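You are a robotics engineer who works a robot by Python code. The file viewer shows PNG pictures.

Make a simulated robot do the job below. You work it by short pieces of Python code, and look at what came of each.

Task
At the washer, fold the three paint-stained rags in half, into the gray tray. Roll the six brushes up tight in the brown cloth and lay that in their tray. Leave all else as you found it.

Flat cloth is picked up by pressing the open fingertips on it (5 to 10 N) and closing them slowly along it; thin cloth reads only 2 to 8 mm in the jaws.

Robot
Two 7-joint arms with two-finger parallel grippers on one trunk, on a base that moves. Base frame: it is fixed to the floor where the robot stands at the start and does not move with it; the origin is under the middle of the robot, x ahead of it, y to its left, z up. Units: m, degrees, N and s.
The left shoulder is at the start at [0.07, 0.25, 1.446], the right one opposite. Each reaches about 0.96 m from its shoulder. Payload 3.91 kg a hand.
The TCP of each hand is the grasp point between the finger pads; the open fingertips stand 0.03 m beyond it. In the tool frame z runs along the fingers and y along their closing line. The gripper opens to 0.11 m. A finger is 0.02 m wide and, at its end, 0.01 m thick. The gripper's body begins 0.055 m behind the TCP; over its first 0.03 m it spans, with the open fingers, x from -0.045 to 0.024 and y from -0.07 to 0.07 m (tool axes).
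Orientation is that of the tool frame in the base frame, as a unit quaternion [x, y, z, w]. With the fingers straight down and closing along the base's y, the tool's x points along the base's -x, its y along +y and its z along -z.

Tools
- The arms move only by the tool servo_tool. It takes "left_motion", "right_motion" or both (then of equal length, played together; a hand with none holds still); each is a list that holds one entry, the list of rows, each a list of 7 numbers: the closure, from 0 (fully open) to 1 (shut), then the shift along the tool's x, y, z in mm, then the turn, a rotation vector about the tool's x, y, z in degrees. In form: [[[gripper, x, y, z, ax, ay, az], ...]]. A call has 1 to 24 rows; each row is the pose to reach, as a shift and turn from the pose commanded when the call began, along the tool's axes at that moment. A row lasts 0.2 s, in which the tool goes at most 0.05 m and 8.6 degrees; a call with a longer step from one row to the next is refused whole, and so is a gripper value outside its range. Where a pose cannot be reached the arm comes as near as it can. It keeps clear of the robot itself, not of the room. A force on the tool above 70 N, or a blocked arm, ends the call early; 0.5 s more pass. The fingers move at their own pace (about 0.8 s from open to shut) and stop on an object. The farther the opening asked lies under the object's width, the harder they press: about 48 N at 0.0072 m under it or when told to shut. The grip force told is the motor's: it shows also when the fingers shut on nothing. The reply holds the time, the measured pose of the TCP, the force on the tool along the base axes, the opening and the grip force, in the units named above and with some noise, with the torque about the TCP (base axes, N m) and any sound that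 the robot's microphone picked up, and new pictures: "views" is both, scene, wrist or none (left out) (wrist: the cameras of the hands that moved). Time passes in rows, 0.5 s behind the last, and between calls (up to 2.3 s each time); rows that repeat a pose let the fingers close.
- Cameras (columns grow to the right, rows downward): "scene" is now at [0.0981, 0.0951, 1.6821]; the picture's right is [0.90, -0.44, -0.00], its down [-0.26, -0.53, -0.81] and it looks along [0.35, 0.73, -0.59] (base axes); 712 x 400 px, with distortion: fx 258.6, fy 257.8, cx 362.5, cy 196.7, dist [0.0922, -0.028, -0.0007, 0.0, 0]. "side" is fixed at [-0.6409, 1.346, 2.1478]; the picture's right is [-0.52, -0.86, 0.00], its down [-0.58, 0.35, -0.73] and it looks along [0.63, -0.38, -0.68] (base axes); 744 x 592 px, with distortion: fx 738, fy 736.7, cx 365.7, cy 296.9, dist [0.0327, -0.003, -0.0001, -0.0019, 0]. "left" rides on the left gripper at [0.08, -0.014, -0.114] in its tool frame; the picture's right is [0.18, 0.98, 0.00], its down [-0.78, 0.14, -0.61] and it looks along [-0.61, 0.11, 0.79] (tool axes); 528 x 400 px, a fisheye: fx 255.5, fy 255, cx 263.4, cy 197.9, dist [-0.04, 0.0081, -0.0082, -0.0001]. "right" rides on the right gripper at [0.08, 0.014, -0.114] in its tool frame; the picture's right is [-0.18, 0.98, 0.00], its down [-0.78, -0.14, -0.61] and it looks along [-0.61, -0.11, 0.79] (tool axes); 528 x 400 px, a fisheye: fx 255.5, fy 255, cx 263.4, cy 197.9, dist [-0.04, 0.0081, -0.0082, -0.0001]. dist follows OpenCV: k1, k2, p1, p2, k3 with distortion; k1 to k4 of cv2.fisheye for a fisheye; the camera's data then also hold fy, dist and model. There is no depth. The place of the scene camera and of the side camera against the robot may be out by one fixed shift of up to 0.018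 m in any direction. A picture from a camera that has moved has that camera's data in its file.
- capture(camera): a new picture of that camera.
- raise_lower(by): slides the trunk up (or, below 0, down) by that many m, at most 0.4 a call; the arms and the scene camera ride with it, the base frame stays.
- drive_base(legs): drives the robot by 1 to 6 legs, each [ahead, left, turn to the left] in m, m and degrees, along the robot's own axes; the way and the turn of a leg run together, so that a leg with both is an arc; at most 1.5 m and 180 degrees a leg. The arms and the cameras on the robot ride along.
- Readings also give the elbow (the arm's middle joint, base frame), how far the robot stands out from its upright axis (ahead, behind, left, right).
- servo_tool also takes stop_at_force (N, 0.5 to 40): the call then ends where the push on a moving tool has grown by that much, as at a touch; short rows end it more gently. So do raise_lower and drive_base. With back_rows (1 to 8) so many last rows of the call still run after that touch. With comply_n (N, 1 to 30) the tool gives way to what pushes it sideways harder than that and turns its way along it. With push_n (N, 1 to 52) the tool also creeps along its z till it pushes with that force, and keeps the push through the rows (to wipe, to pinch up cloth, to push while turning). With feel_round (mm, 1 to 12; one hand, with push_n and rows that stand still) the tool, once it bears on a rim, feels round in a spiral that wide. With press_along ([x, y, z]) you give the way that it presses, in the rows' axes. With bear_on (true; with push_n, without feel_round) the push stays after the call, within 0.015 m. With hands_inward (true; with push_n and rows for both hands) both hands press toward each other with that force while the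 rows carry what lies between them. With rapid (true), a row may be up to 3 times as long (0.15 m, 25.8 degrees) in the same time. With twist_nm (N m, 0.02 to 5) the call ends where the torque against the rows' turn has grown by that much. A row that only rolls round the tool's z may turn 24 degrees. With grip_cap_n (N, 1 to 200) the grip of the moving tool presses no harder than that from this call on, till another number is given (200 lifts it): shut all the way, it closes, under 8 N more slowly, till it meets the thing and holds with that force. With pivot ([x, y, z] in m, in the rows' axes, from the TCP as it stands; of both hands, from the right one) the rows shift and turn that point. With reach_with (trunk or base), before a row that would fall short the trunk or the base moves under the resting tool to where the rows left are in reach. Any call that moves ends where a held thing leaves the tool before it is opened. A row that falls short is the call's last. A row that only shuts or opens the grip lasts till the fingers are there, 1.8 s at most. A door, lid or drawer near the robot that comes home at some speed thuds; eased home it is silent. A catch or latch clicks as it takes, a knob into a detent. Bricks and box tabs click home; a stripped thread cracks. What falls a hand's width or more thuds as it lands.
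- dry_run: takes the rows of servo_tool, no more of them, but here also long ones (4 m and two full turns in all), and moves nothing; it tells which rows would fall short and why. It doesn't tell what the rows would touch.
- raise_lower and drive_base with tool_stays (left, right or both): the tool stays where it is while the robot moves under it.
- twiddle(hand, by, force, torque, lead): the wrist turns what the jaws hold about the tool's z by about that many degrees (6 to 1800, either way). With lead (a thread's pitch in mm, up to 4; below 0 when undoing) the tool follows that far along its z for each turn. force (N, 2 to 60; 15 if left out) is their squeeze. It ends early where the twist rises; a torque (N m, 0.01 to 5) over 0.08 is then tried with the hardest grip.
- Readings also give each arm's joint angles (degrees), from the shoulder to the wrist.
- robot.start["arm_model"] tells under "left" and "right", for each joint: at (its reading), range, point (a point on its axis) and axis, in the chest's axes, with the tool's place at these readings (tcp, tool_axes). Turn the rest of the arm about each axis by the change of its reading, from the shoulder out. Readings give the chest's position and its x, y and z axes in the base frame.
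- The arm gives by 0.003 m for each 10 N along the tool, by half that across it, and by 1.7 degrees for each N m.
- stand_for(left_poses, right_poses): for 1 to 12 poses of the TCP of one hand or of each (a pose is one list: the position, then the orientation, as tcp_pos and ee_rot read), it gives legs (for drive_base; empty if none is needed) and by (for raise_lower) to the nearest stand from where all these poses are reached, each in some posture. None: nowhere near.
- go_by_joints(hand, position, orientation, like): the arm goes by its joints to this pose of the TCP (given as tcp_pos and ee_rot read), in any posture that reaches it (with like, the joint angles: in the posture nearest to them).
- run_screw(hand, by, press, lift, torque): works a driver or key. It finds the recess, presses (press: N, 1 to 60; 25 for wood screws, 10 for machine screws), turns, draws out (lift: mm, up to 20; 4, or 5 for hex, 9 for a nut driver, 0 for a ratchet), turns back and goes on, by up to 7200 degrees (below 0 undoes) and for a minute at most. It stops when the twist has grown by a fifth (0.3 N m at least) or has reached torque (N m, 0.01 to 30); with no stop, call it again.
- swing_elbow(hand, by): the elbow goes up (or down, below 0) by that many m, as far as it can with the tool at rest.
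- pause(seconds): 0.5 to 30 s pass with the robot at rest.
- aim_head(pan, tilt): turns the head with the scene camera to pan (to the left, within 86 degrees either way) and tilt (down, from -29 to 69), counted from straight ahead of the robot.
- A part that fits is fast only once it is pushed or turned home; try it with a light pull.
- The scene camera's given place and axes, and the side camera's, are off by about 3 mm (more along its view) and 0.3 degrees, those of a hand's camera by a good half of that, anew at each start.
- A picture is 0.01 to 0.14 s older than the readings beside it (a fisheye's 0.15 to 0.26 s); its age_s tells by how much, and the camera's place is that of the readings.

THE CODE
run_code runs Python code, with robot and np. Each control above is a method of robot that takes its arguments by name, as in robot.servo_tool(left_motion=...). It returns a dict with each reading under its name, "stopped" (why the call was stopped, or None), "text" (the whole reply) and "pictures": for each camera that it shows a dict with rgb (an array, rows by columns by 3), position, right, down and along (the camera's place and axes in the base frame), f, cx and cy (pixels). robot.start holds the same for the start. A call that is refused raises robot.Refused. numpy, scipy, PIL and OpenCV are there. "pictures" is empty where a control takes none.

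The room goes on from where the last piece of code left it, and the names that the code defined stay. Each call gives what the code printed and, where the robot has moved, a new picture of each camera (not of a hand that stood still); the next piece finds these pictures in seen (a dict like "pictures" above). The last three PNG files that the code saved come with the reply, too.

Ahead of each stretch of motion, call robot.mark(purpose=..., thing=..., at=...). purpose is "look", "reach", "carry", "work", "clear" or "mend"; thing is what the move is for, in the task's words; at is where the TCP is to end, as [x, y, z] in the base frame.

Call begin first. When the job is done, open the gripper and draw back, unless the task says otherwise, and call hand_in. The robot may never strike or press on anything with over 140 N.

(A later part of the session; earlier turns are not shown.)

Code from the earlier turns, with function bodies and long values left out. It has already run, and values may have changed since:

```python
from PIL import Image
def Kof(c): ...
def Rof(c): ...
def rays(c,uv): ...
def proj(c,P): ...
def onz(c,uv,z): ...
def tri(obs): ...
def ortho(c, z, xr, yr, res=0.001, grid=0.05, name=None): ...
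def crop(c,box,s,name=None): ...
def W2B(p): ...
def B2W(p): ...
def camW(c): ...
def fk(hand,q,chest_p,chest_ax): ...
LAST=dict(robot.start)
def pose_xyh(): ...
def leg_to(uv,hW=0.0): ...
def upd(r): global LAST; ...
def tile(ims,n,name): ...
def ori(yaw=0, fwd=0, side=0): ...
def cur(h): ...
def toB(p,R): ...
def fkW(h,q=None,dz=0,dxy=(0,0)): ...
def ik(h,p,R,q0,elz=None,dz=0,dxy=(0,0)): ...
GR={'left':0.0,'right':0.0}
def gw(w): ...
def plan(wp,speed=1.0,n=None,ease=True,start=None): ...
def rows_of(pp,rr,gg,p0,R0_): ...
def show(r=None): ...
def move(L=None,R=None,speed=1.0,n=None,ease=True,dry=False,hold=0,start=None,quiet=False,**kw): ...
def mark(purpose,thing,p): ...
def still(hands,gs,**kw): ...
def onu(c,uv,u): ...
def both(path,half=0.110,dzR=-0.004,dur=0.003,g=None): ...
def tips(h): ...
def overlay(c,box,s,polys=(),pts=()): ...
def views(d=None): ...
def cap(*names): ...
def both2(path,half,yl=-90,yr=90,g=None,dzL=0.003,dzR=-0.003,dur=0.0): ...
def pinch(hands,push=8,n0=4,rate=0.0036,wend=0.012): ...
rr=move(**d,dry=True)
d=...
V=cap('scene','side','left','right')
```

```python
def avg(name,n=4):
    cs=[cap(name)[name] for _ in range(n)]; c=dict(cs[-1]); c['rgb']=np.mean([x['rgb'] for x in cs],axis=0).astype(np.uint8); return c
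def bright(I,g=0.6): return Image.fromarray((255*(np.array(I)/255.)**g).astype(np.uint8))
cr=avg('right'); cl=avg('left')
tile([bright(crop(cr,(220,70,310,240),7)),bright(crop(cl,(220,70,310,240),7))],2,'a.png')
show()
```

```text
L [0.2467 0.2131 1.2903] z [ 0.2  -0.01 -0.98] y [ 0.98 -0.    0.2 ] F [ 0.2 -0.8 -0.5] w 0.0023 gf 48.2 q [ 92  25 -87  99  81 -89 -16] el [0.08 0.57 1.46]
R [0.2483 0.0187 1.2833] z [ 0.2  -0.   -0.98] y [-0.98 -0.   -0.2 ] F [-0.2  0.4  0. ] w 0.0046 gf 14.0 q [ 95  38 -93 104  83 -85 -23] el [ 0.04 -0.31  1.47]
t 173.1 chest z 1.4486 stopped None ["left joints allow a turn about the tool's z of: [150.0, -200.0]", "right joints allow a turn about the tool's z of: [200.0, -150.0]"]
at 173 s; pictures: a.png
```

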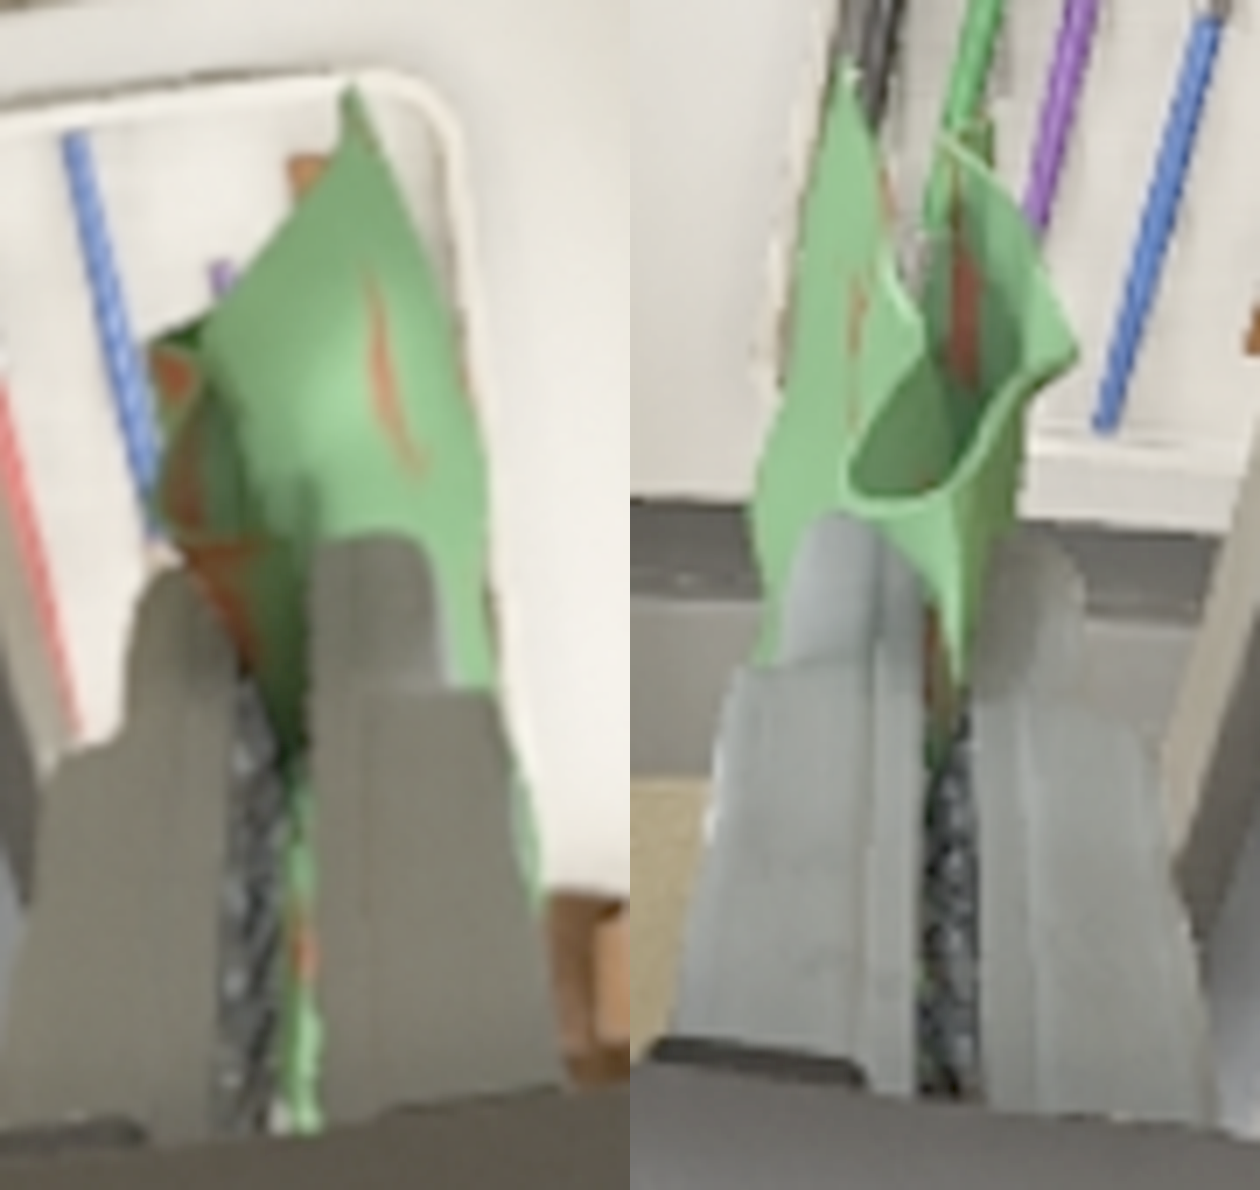

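```python
mark('look','green paint-stained rag',(0.245,0.213,1.29))
r=move(L=[((0.245,0.213,1.292),ori(-90,-16))],R=[((0.247,0.0185,1.285),ori(90,-16))],quiet=True)
cr=avg('right',2); cl=avg('left',2)
tile([bright(crop(cr,(190,60,310,220),6),0.8),bright(crop(cl,(220,60,340,220),6),0.8)],2,'a.png')
```

```text
at 176 s; pictures: scene, right, left, side, a.png
```

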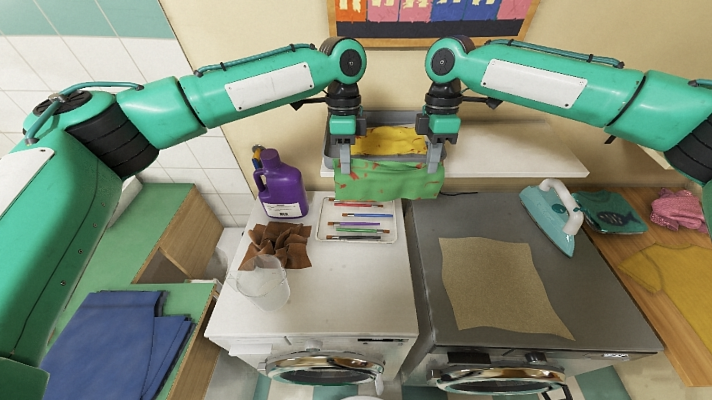

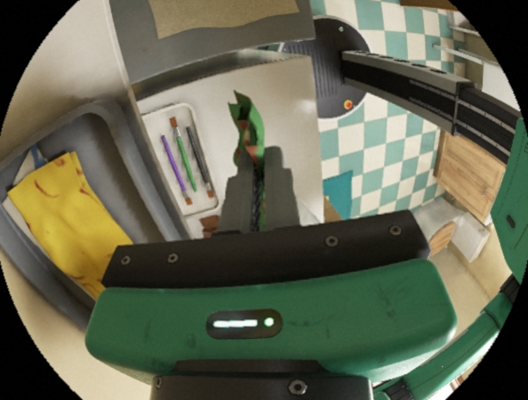

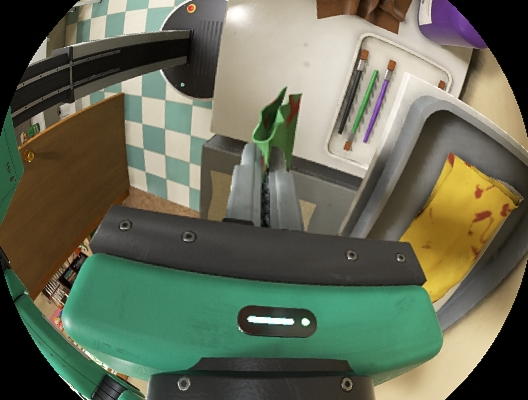

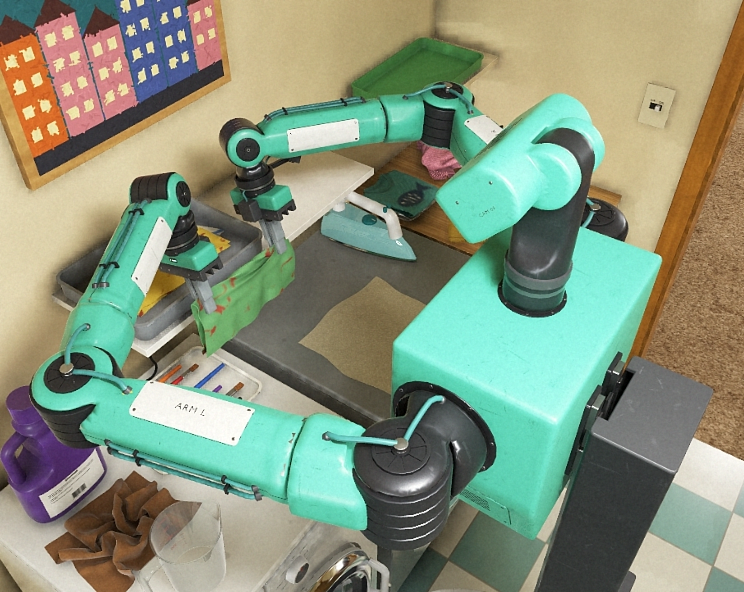

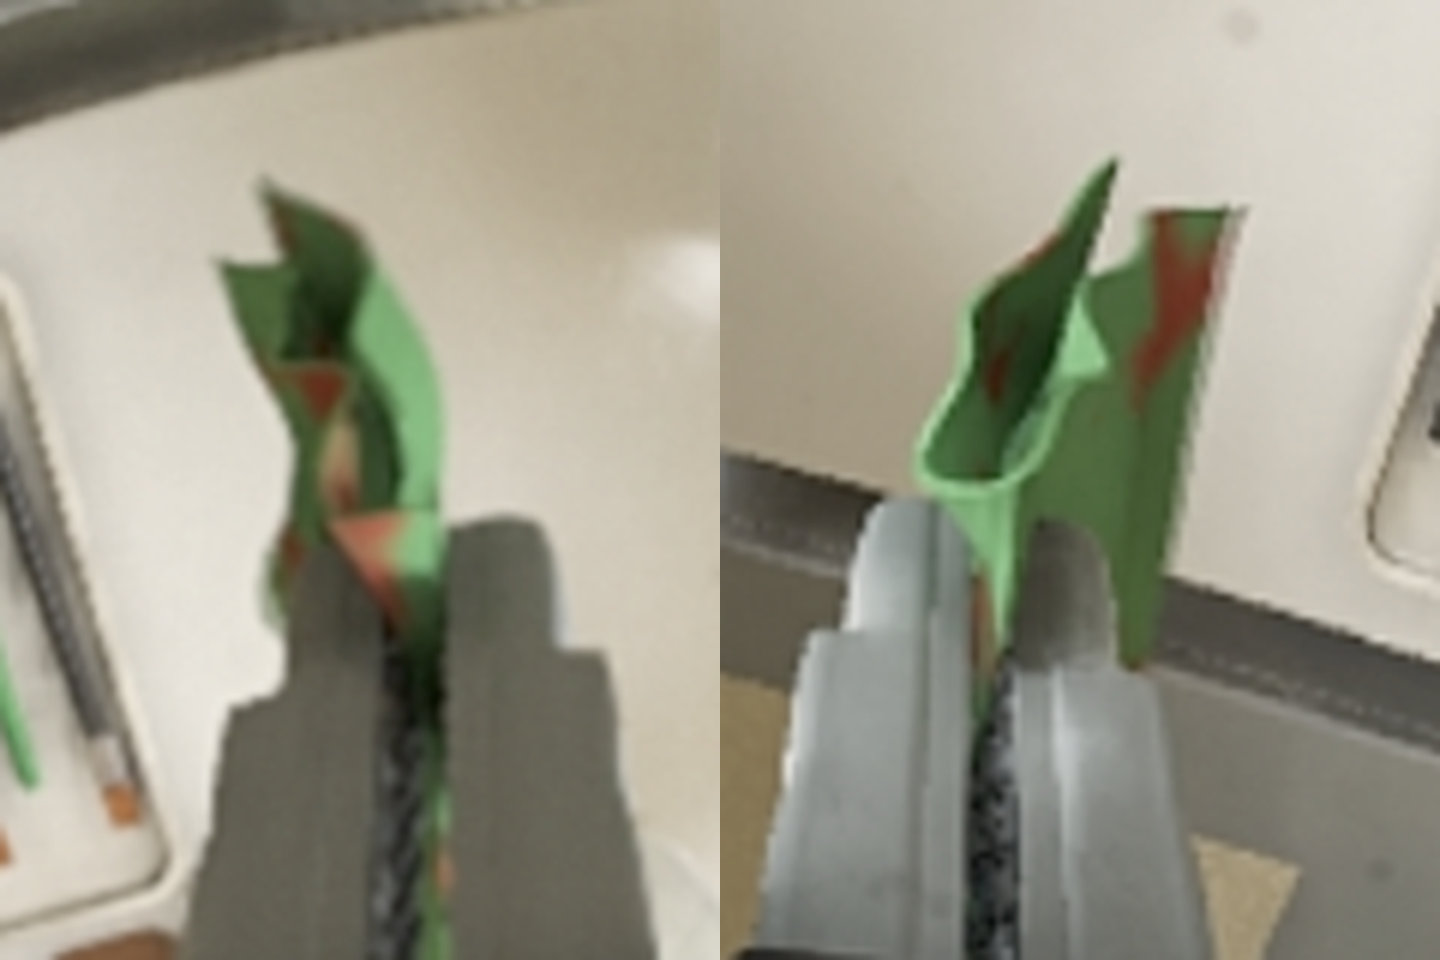

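```python
mark('carry','green paint-stained rag',(0.472,0.215,1.225))
d=both2([(0.31,0.116,1.272,0),(0.375,0.116,1.258,8),(0.435,0.116,1.246,11),(0.474,0.116,1.222,12)],half=0.098,dzL=0.004,dzR=-0.003,dur=0.003)
rr=move(**d,dry=True)
if 'every row' in rr['text']: r=move(**d,speed=0.5)
V=cap('scene','side','left','right')
tile([crop(V['scene'],(320,100,460,180),5.2),crop(V['side'],(50,180,260,340),3.6),crop(V['right'],(170,40,420,240),3),crop(V['left'],(100,40,350,240),3)],2,'a.png')
```

```text
8 rows: every row is in reach
L [0.4744 0.215  1.2275] z [ 0.21 -0.   -0.98] y [0.98 0.   0.21] F [ 0.3 -1.  -0.3] w 0.0023 gf 47.8 q [ 88   2 -90  37  82 -78 -54] el [0.11 0.41 1.43]
R [0.4767 0.0177 1.2194] z [ 0.21 -0.   -0.98] y [-0.98  0.   -0.21] F [-0.1  1.2 -0.3] w 0.0046 gf 13.8 q [ 89  14 -94  46  86 -76 -57] el [ 0.11 -0.16  1.44]
t 179.8 chest z 1.4442 stopped None ["left joints allow a turn about the tool's z of: [110.0, -230.0]", "right joints allow a turn about the tool's z of: [230.0, -110.0]"]
at 180 s; pictures: scene, right, left, side, a.png
```

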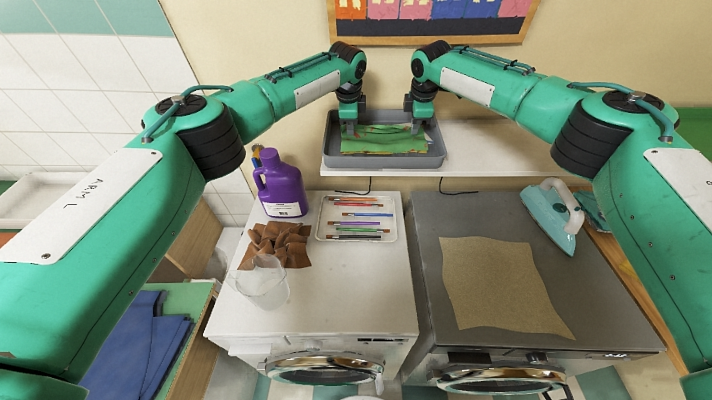

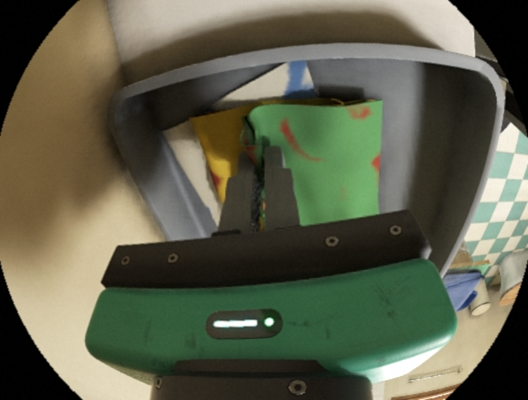

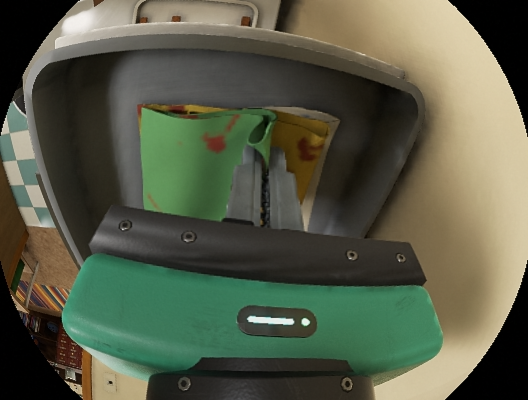

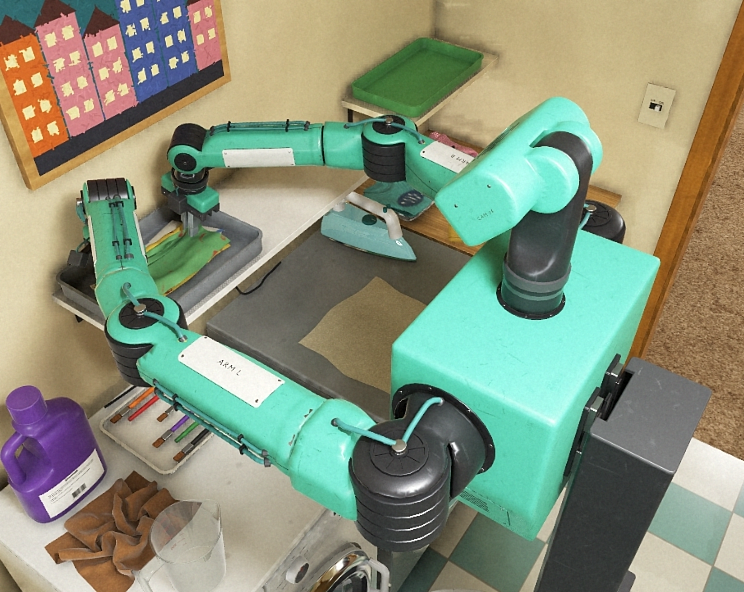

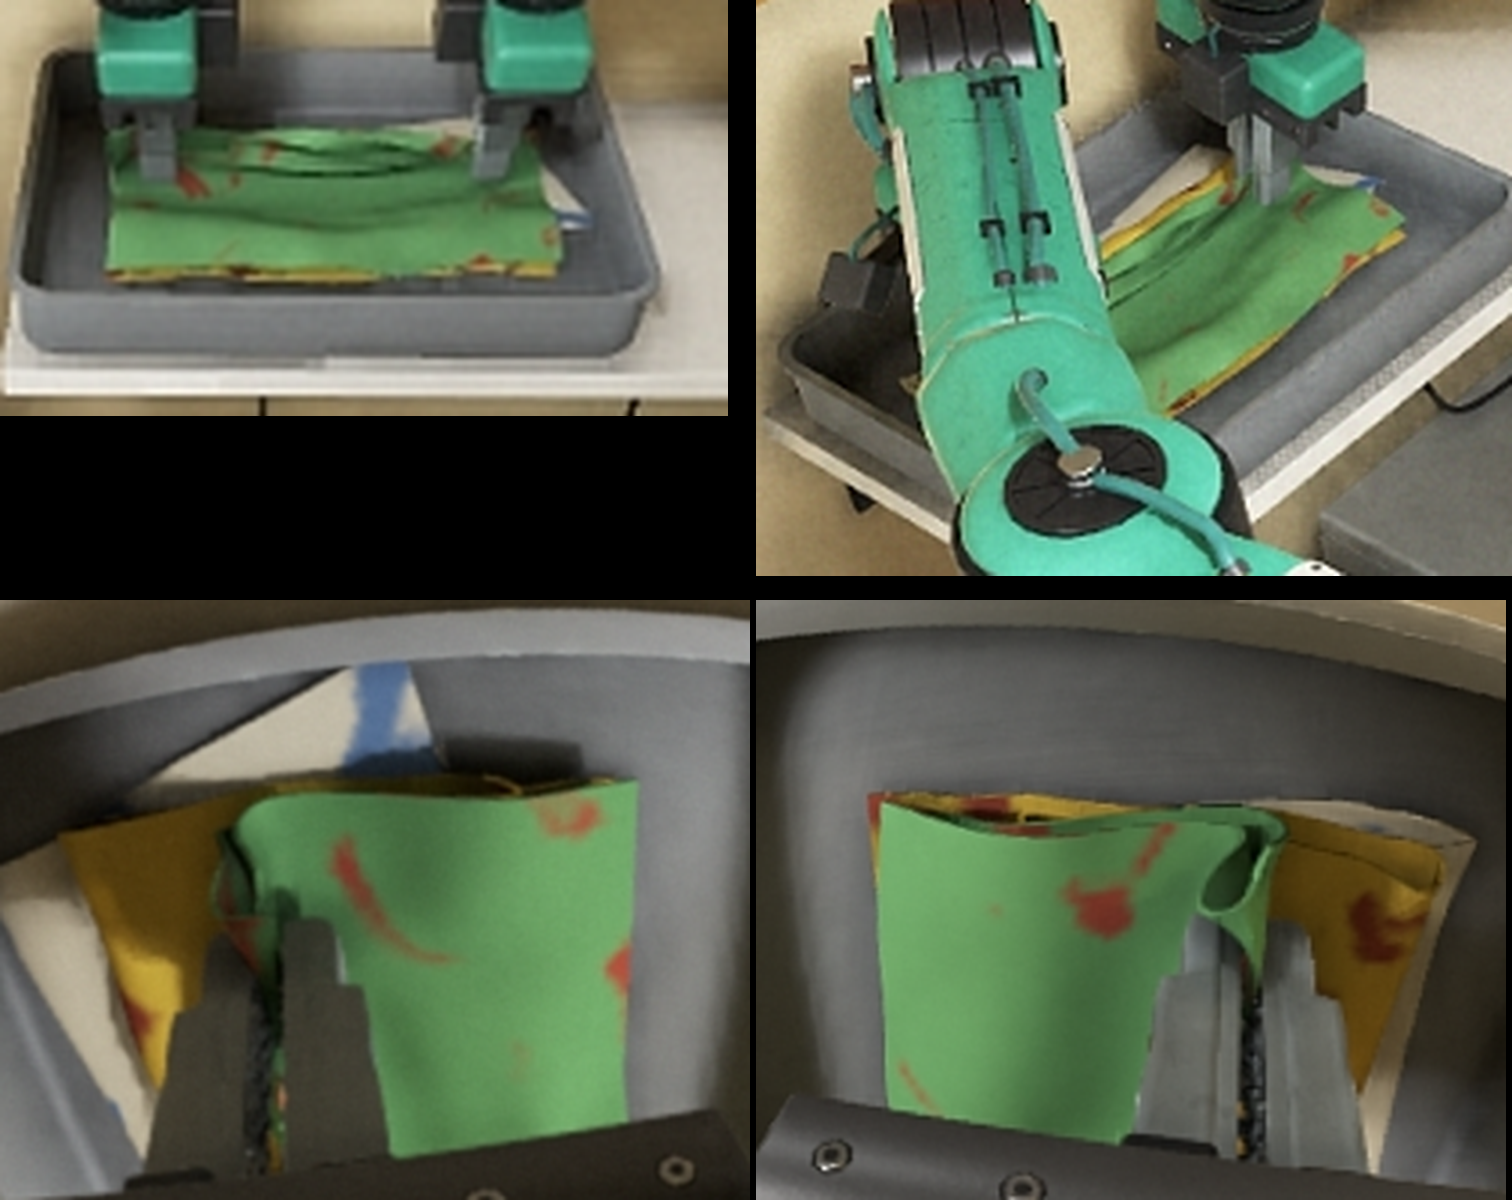

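```python
mark('clear','green paint-stained rag',(0.42,0.25,1.30))
r=move(**both2([(0.475,0.116,1.223,12)],half=0.098,dzL=0.004,dzR=-0.003,dur=0.003,g=gw(0.03)),n=3,quiet=True)
r=move(L=[((0.494,0.2145,1.240),ori(-90,16)),((0.499,0.2145,1.266),ori(-90,18)),((0.42,0.26,1.305),ori(-90,14))],R=[((0.497,0.0175,1.233),ori(90,16)),((0.502,0.0175,1.259),ori(90,18)),((0.42,-0.03,1.30),ori(90,14))],speed=0.6)
V={k:avg(k,2) for k in ('scene','side','left','right')}
tile([crop(V['scene'],(320,100,460,180),5.2),crop(V['side'],(50,180,260,340),3.6),crop(V['right'],(130,60,330,240),3.7),crop(V['left'],(200,60,400,240),3.7)],2,'a.png')
```

```text
L [0.4194 0.26   1.3047] z [ 0.24  0.01 -0.97] y [ 0.97 -0.    0.24] F [ 0.1  0.3 -0.5] w 0.0302 gf 0.0 q [ 93  17 -88  64  81 -84 -43] el [0.1  0.52 1.47]
R [ 0.4197 -0.0288  1.2999] z [ 0.25 -0.   -0.97] y [-0.97 -0.   -0.25] F [ 0.3 -0.1  0. ] w 0.0296 gf 0.1 q [ 95  28 -93  69  85 -80 -48] el [ 0.07 -0.26  1.48]
t 183.6 chest z 1.4459 stopped None ["left joints allow a turn about the tool's z of: [120.0, -220.0]", "right joints allow a turn about the tool's z of: [220.0, -120.0]"]
at 184 s; pictures: scene, right, left, side, a.png
```

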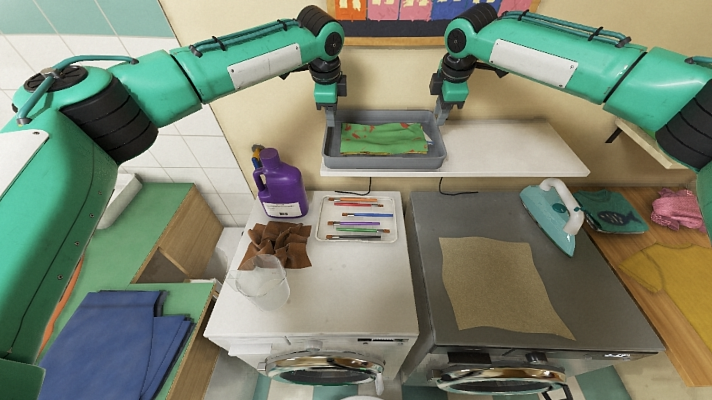

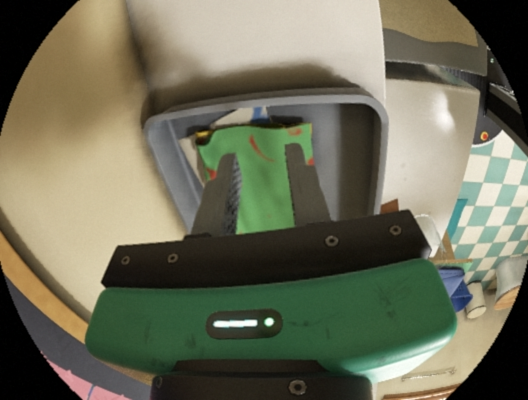

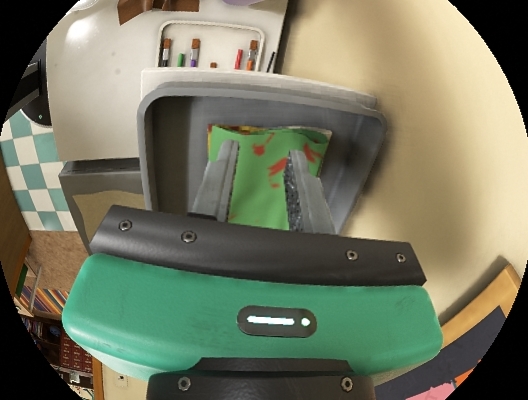

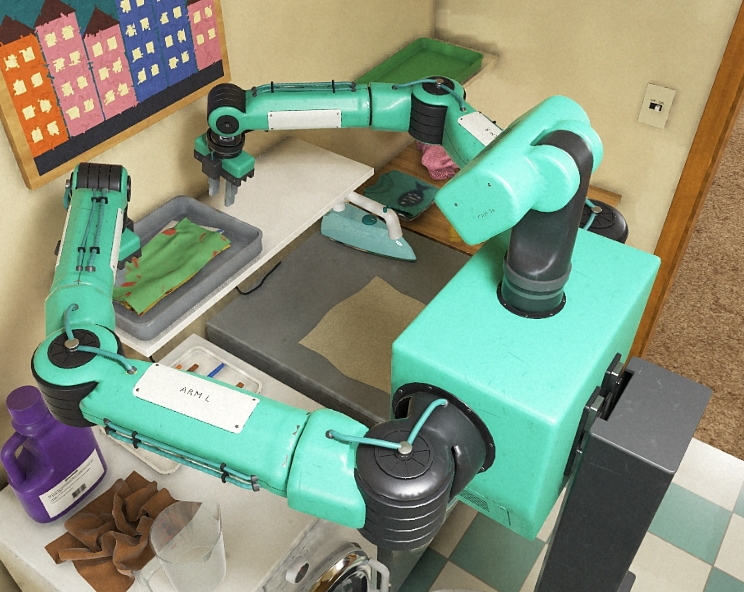

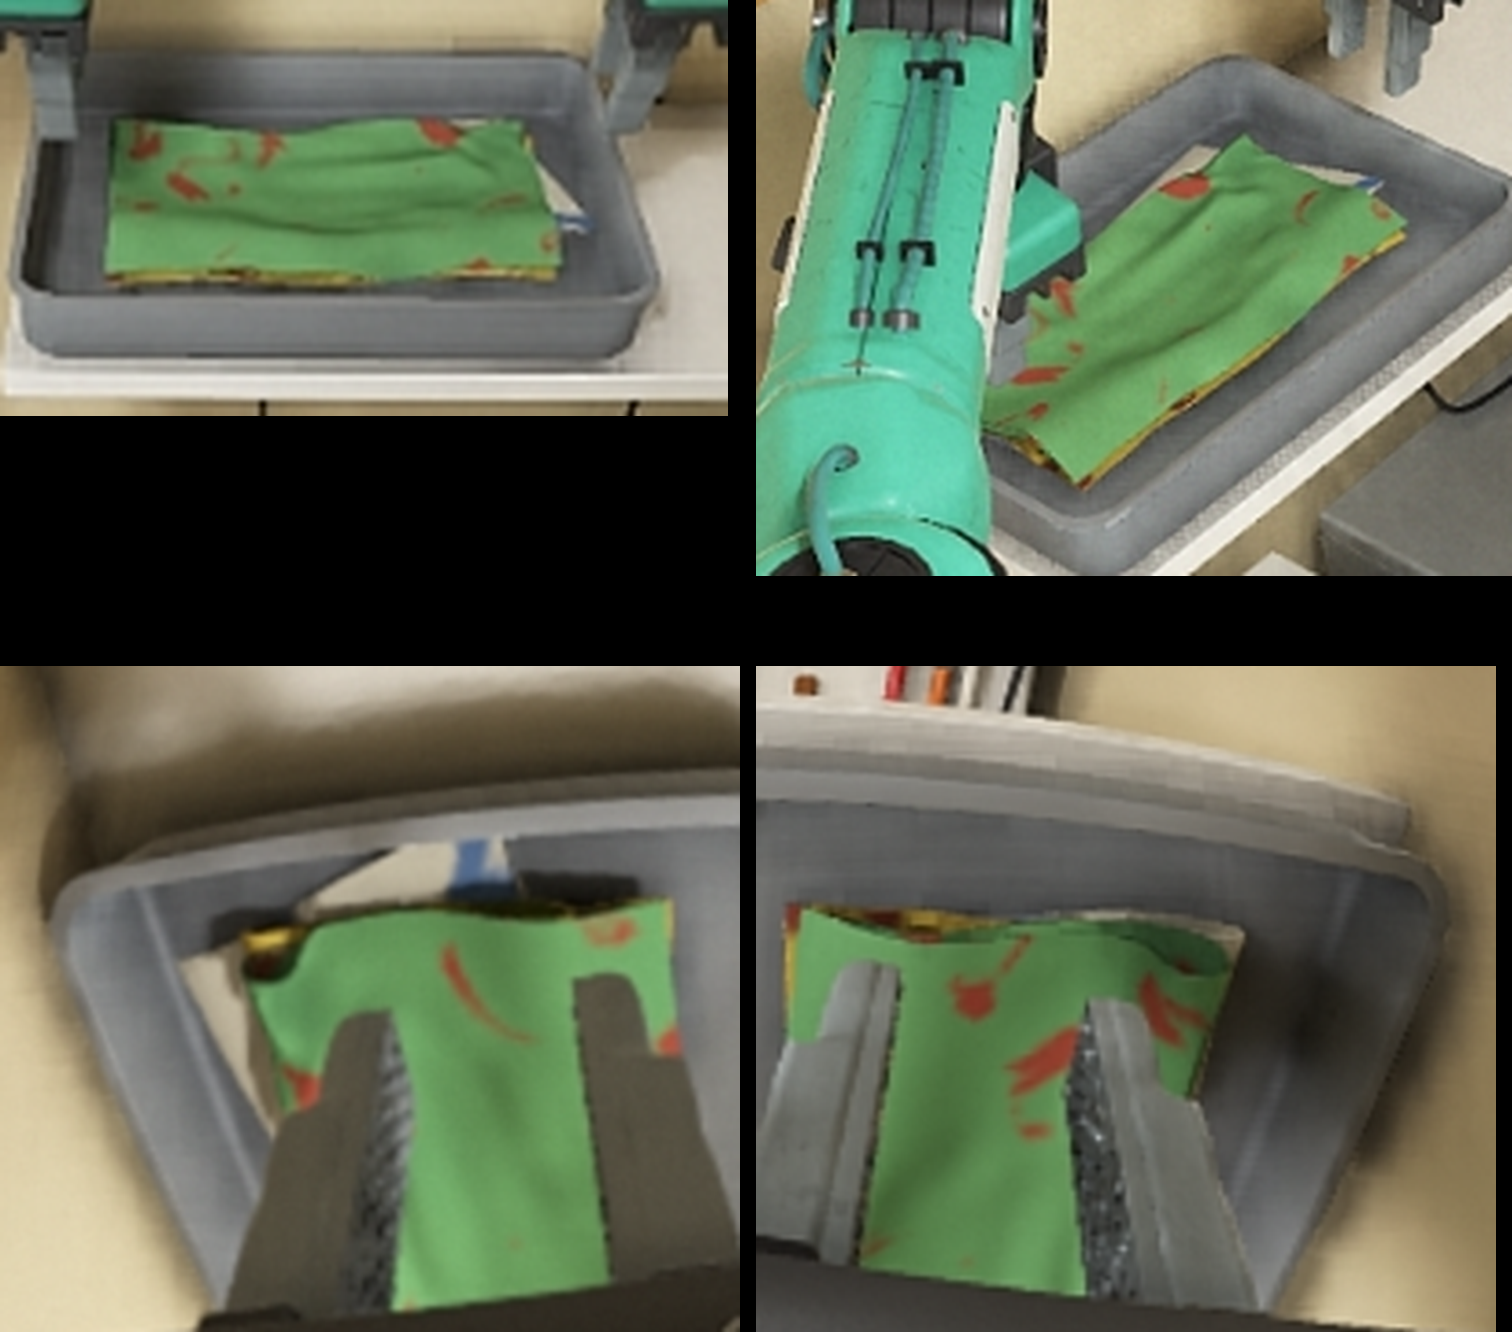

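```python
V={k:avg(k,5) for k in ('side','left','right')}
tile([bright(crop(V['left'],(200,112,270,152),11),0.7),bright(crop(V['right'],(250,105,320,145),11),0.7),bright(crop(V['side'],(105,280,165,325),11),0.7),bright(crop(V['side'],(185,215,245,260),11),0.7)],2,'a.png')
```

```text
at 184 s; pictures: a.png
```

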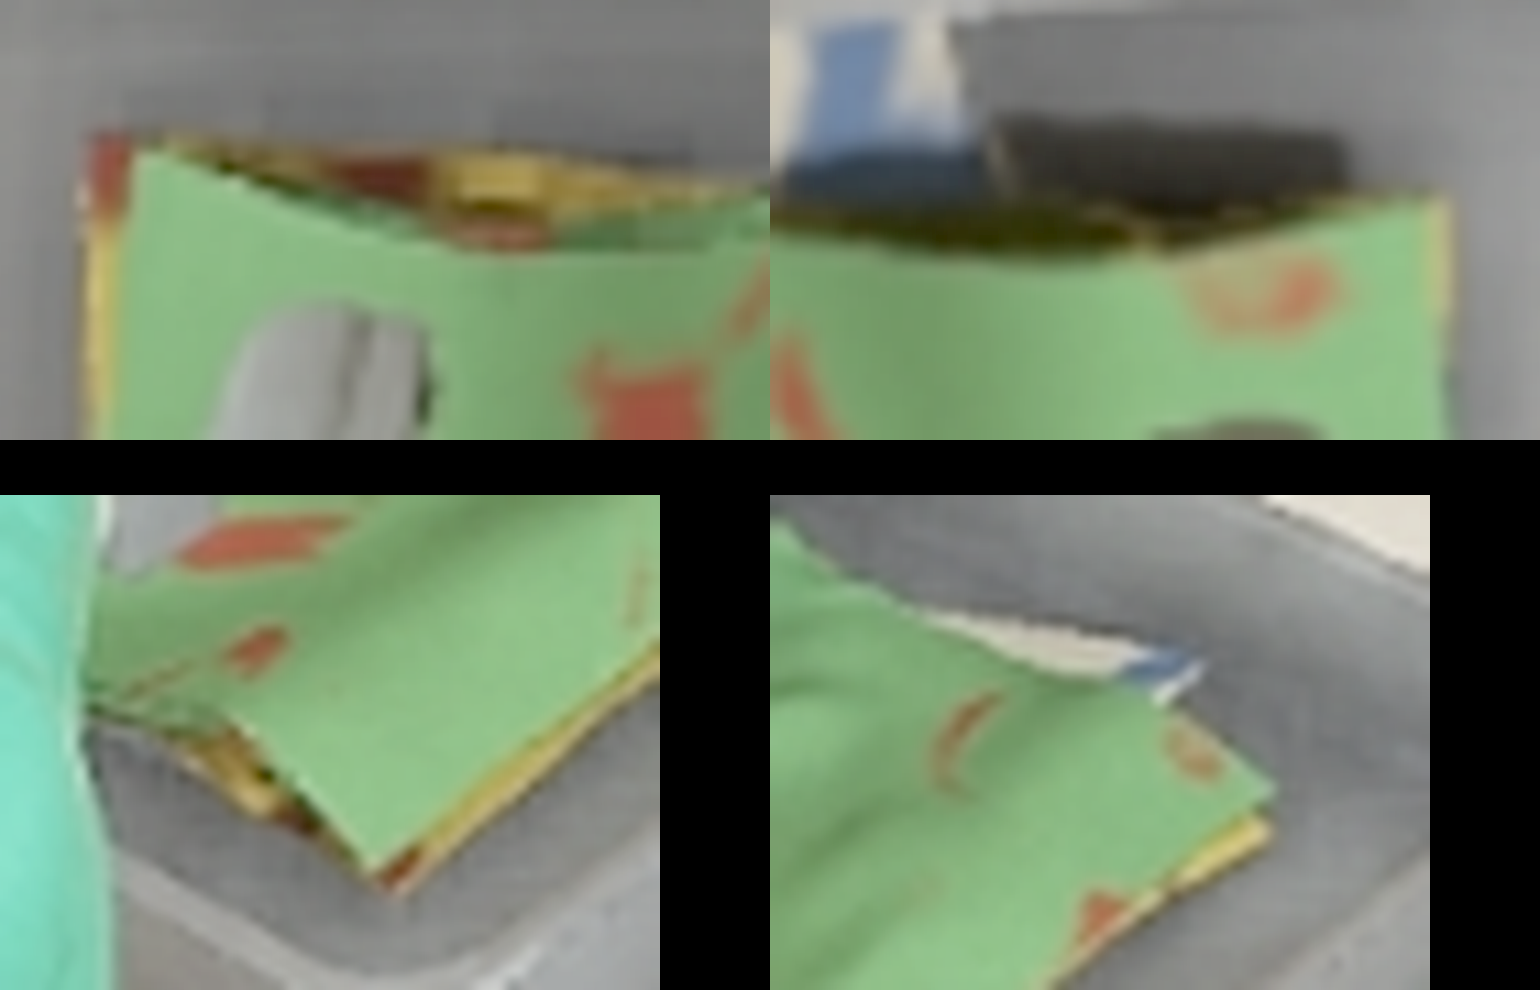

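```python
mark('look','rags in the gray tray',(0.435,0.205,1.26))
d=dict(L=[((0.435,0.205,1.262),ori(-90,5,-40))],R=[((0.435,0.025,1.256),ori(90,5,40))])
rr=move(**d,dry=True)
if 'every row' in rr['text']: r=move(**d)
V={k:avg(k,4) for k in ('left','right')}
tile([bright(crop(V['left'],(160,0,420,130),5.5),0.7),bright(crop(V['right'],(110,0,370,130),5.5),0.7)],1,'a.png')
```

```text
7 rows: every row is in reach
L [0.4344 0.2046 1.2623] z [ 0.06 -0.64 -0.76] y [ 1.   -0.01  0.08] F [ 1.1  0.4 -0.4] w 0.0302 gf 0.0 q [ 78  16 -69  52 103 -72 -63] el [0.09 0.51 1.38]
R [0.4344 0.0247 1.257 ] z [ 0.07  0.64 -0.76] y [-1.    0.   -0.08] F [-0.1  0.1 -0.2] w 0.0296 gf 0.1 q [ 80  26 -74  54 111 -73 -70] el [ 0.07 -0.24  1.39]
t 185.5 chest z 1.4466 stopped None ["left joints allow a turn about the tool's z of: [100.0, -240.0]", "right joints allow a turn about the tool's z of: [250.0, -100.0]"]
at 185 s; pictures: scene, right, left, side, a.png
```

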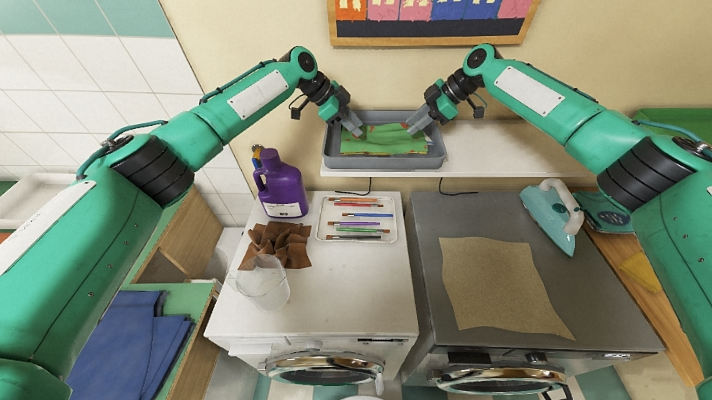

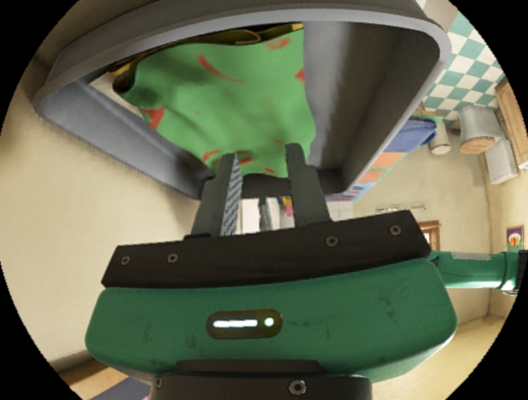

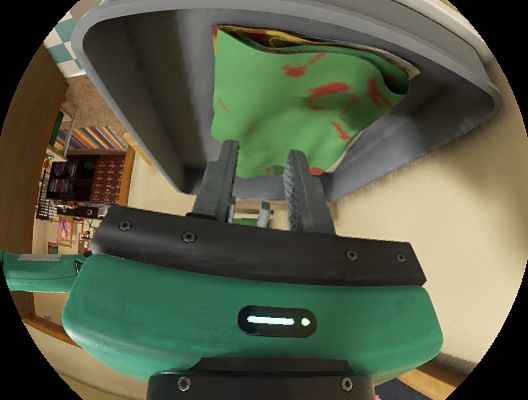

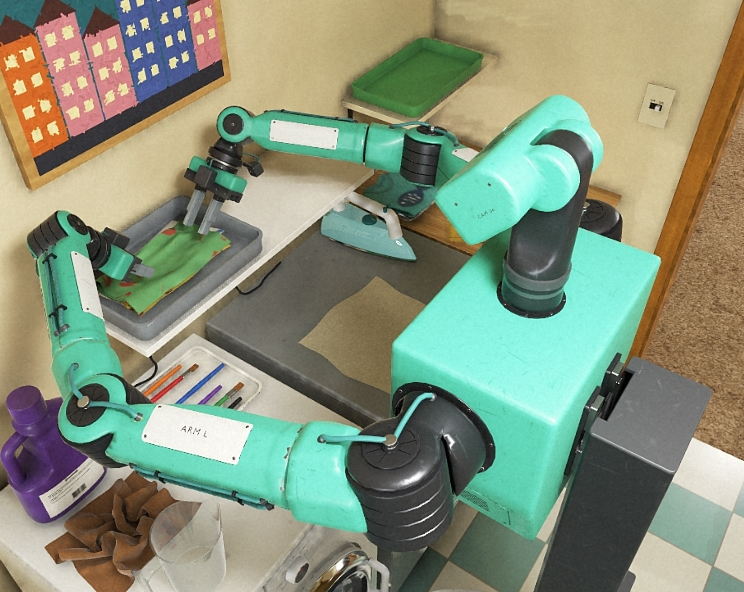

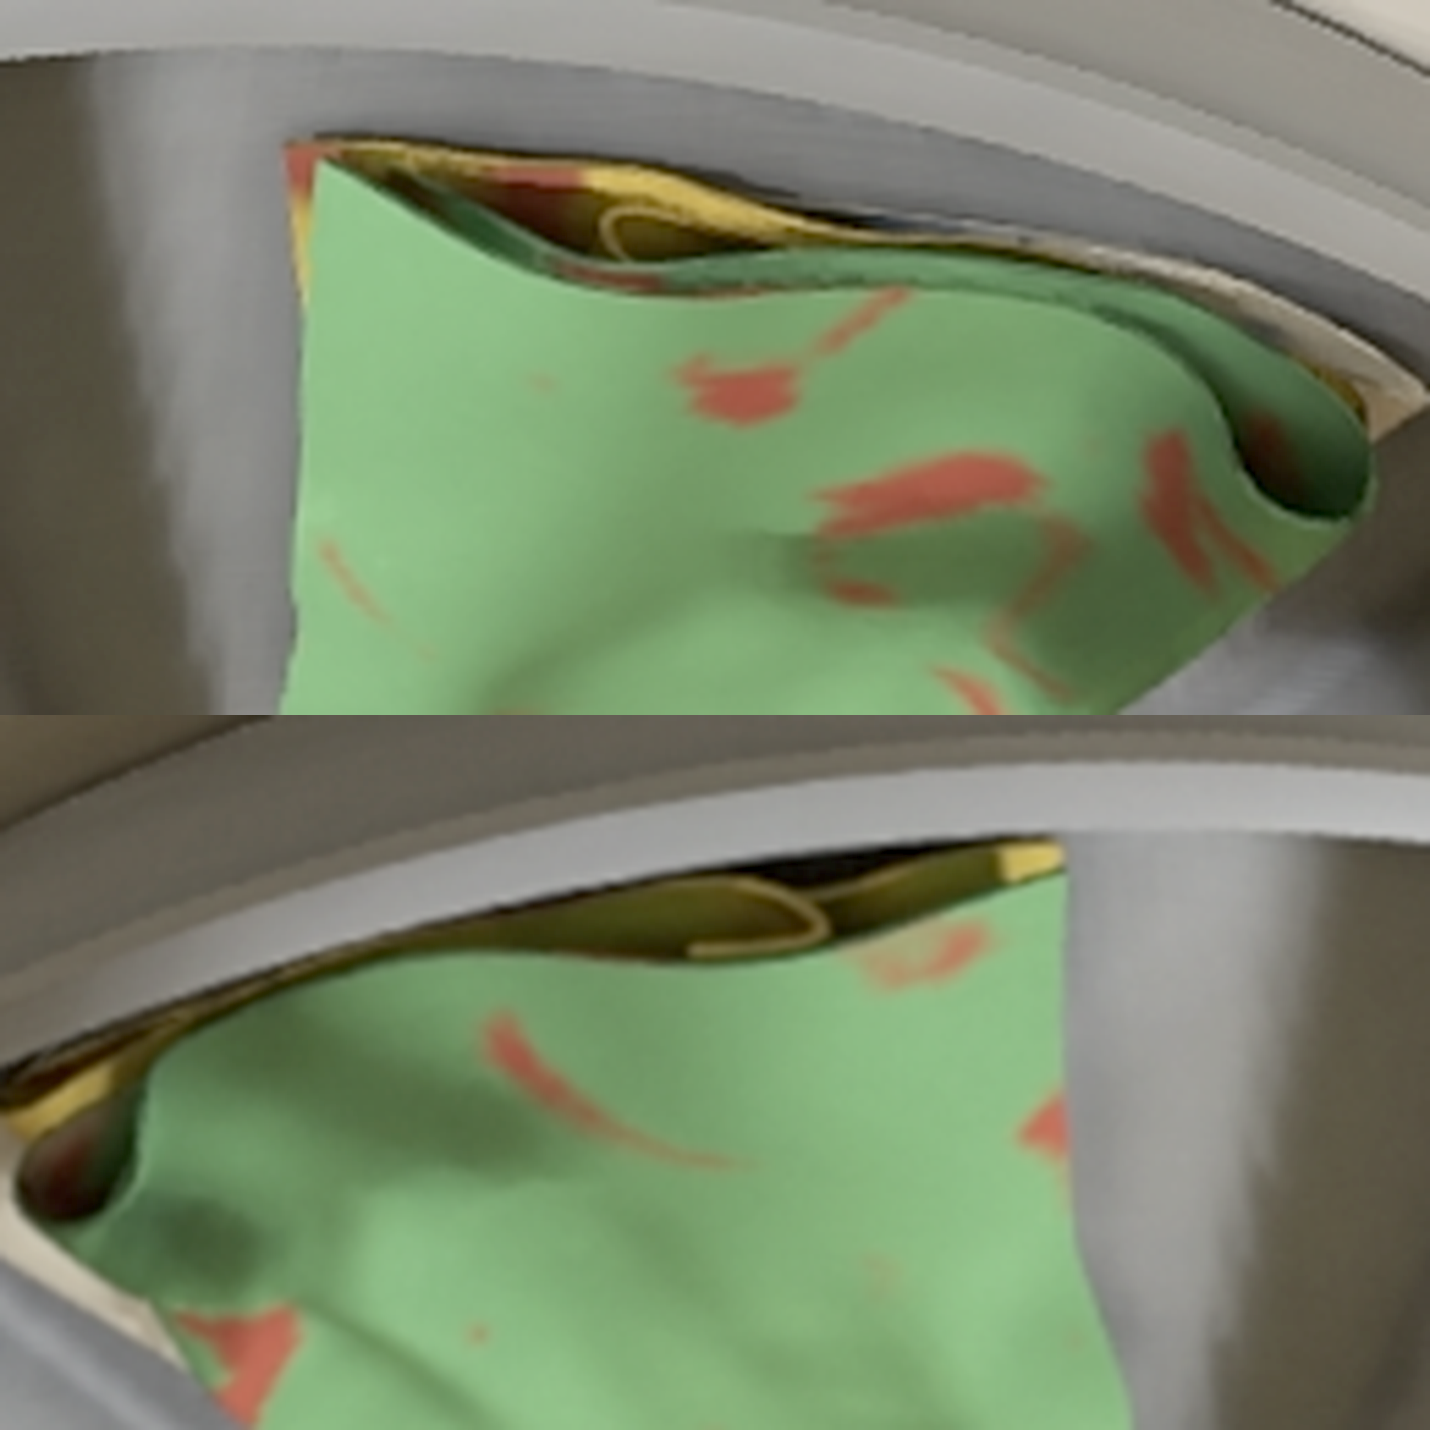

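```python
V=cap('scene')
ortho(V['scene'],1.198,(0.33,0.56),(-0.06,0.28),res=0.0004,grid=0.02,name='b.png')
mark('mend','yellow paint-stained rag',(0.425,0.2,1.226))
r=move(L=[((0.449,0.203,1.240),ori(-90,0,-25),gw(0.004))],R=[((0.449,0.032,1.232),ori(90,0,25),gw(0.004))],n=5)
def press_move(d,n,push,n0=0,**kw):
    args={}
    for h,dv in d.items():
        p,R=cur(h); e=R.inv().apply(np.array(dv,float))*1000
        args[h+'_motion']=[[[GR[h],0,0,0,0,0,0]]*n0+[[GR[h],*(e*(i+1)/n).tolist(),0,0,0] for i in range(n)]]
    r=upd(robot.servo_tool(**args,push_n=push,**kw)); show(r); return r
pa=cur('left')[1].inv().apply([0,0,-1.]); print(pa,cur('right')[1].inv().apply([0,0,-1.]))
r=press_move({'left':(0,0,0),'right':(0,0,0)},8,2,press_along=pa.tolist())
def ends():
    global V
    V={k:avg(k,3) for k in ('left','right')}
    tile([bright(crop(V['left'],(130,20,420,170),5),0.7),bright(crop(V['right'],(110,20,400,170),5),0.7)],1,'a.png')
ends()
```

```text
L [0.4501 0.2025 1.2401] z [ 0.   -0.42 -0.91] y [ 1.  0. -0.] F [ 0.5 -0.  -0.5] w 0.0046 gf 0.0 q [ 83   7 -75  37  97 -80 -62] el [0.11 0.45 1.4 ]
R [0.4495 0.0317 1.2312] z [-0.    0.42 -0.91] y [-1. -0.  0.] F [-0.1  0.1 -0.2] w 0.0041 gf 0.2 q [ 84  17 -81  42 104 -80 -67] el [ 0.1  -0.19  1.41]
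t 188.4 chest z 1.4466 stopped None ["left joints allow a turn about the tool's z of: [100.0, -240.0]", "right joints allow a turn about the tool's z of: [240.0, -100.0]"]
[0.4234 0.0006 0.9059] [ 0.4239 -0.0021  0.9057]
L [0.4501 0.2024 1.2324] z [ 0.   -0.42 -0.91] y [ 1.  0. -0.] F [ 0.7  0.1 -0.6] w 0.0046 gf 0.1 q [ 82   7 -75  37  97 -80 -63] el [0.11 0.44 1.4 ]
R [0.4497 0.032  1.2252] z [-0.    0.42 -0.91] y [-1. -0.  0.] F [-0.1  0.3 -0.4] w 0.0041 gf 0.1 q [ 83  17 -81  42 103 -80 -68] el [ 0.1  -0.18  1.4 ]
t 190.5 chest z 1.4467 stopped None ["left joints allow a turn about the tool's z of: [100.0, -230.0]", "right joints allow a turn about the tool's z of: [240.0, -100.0]"]
at 191 s; pictures: scene, right, left, side, b.png, a.png
```

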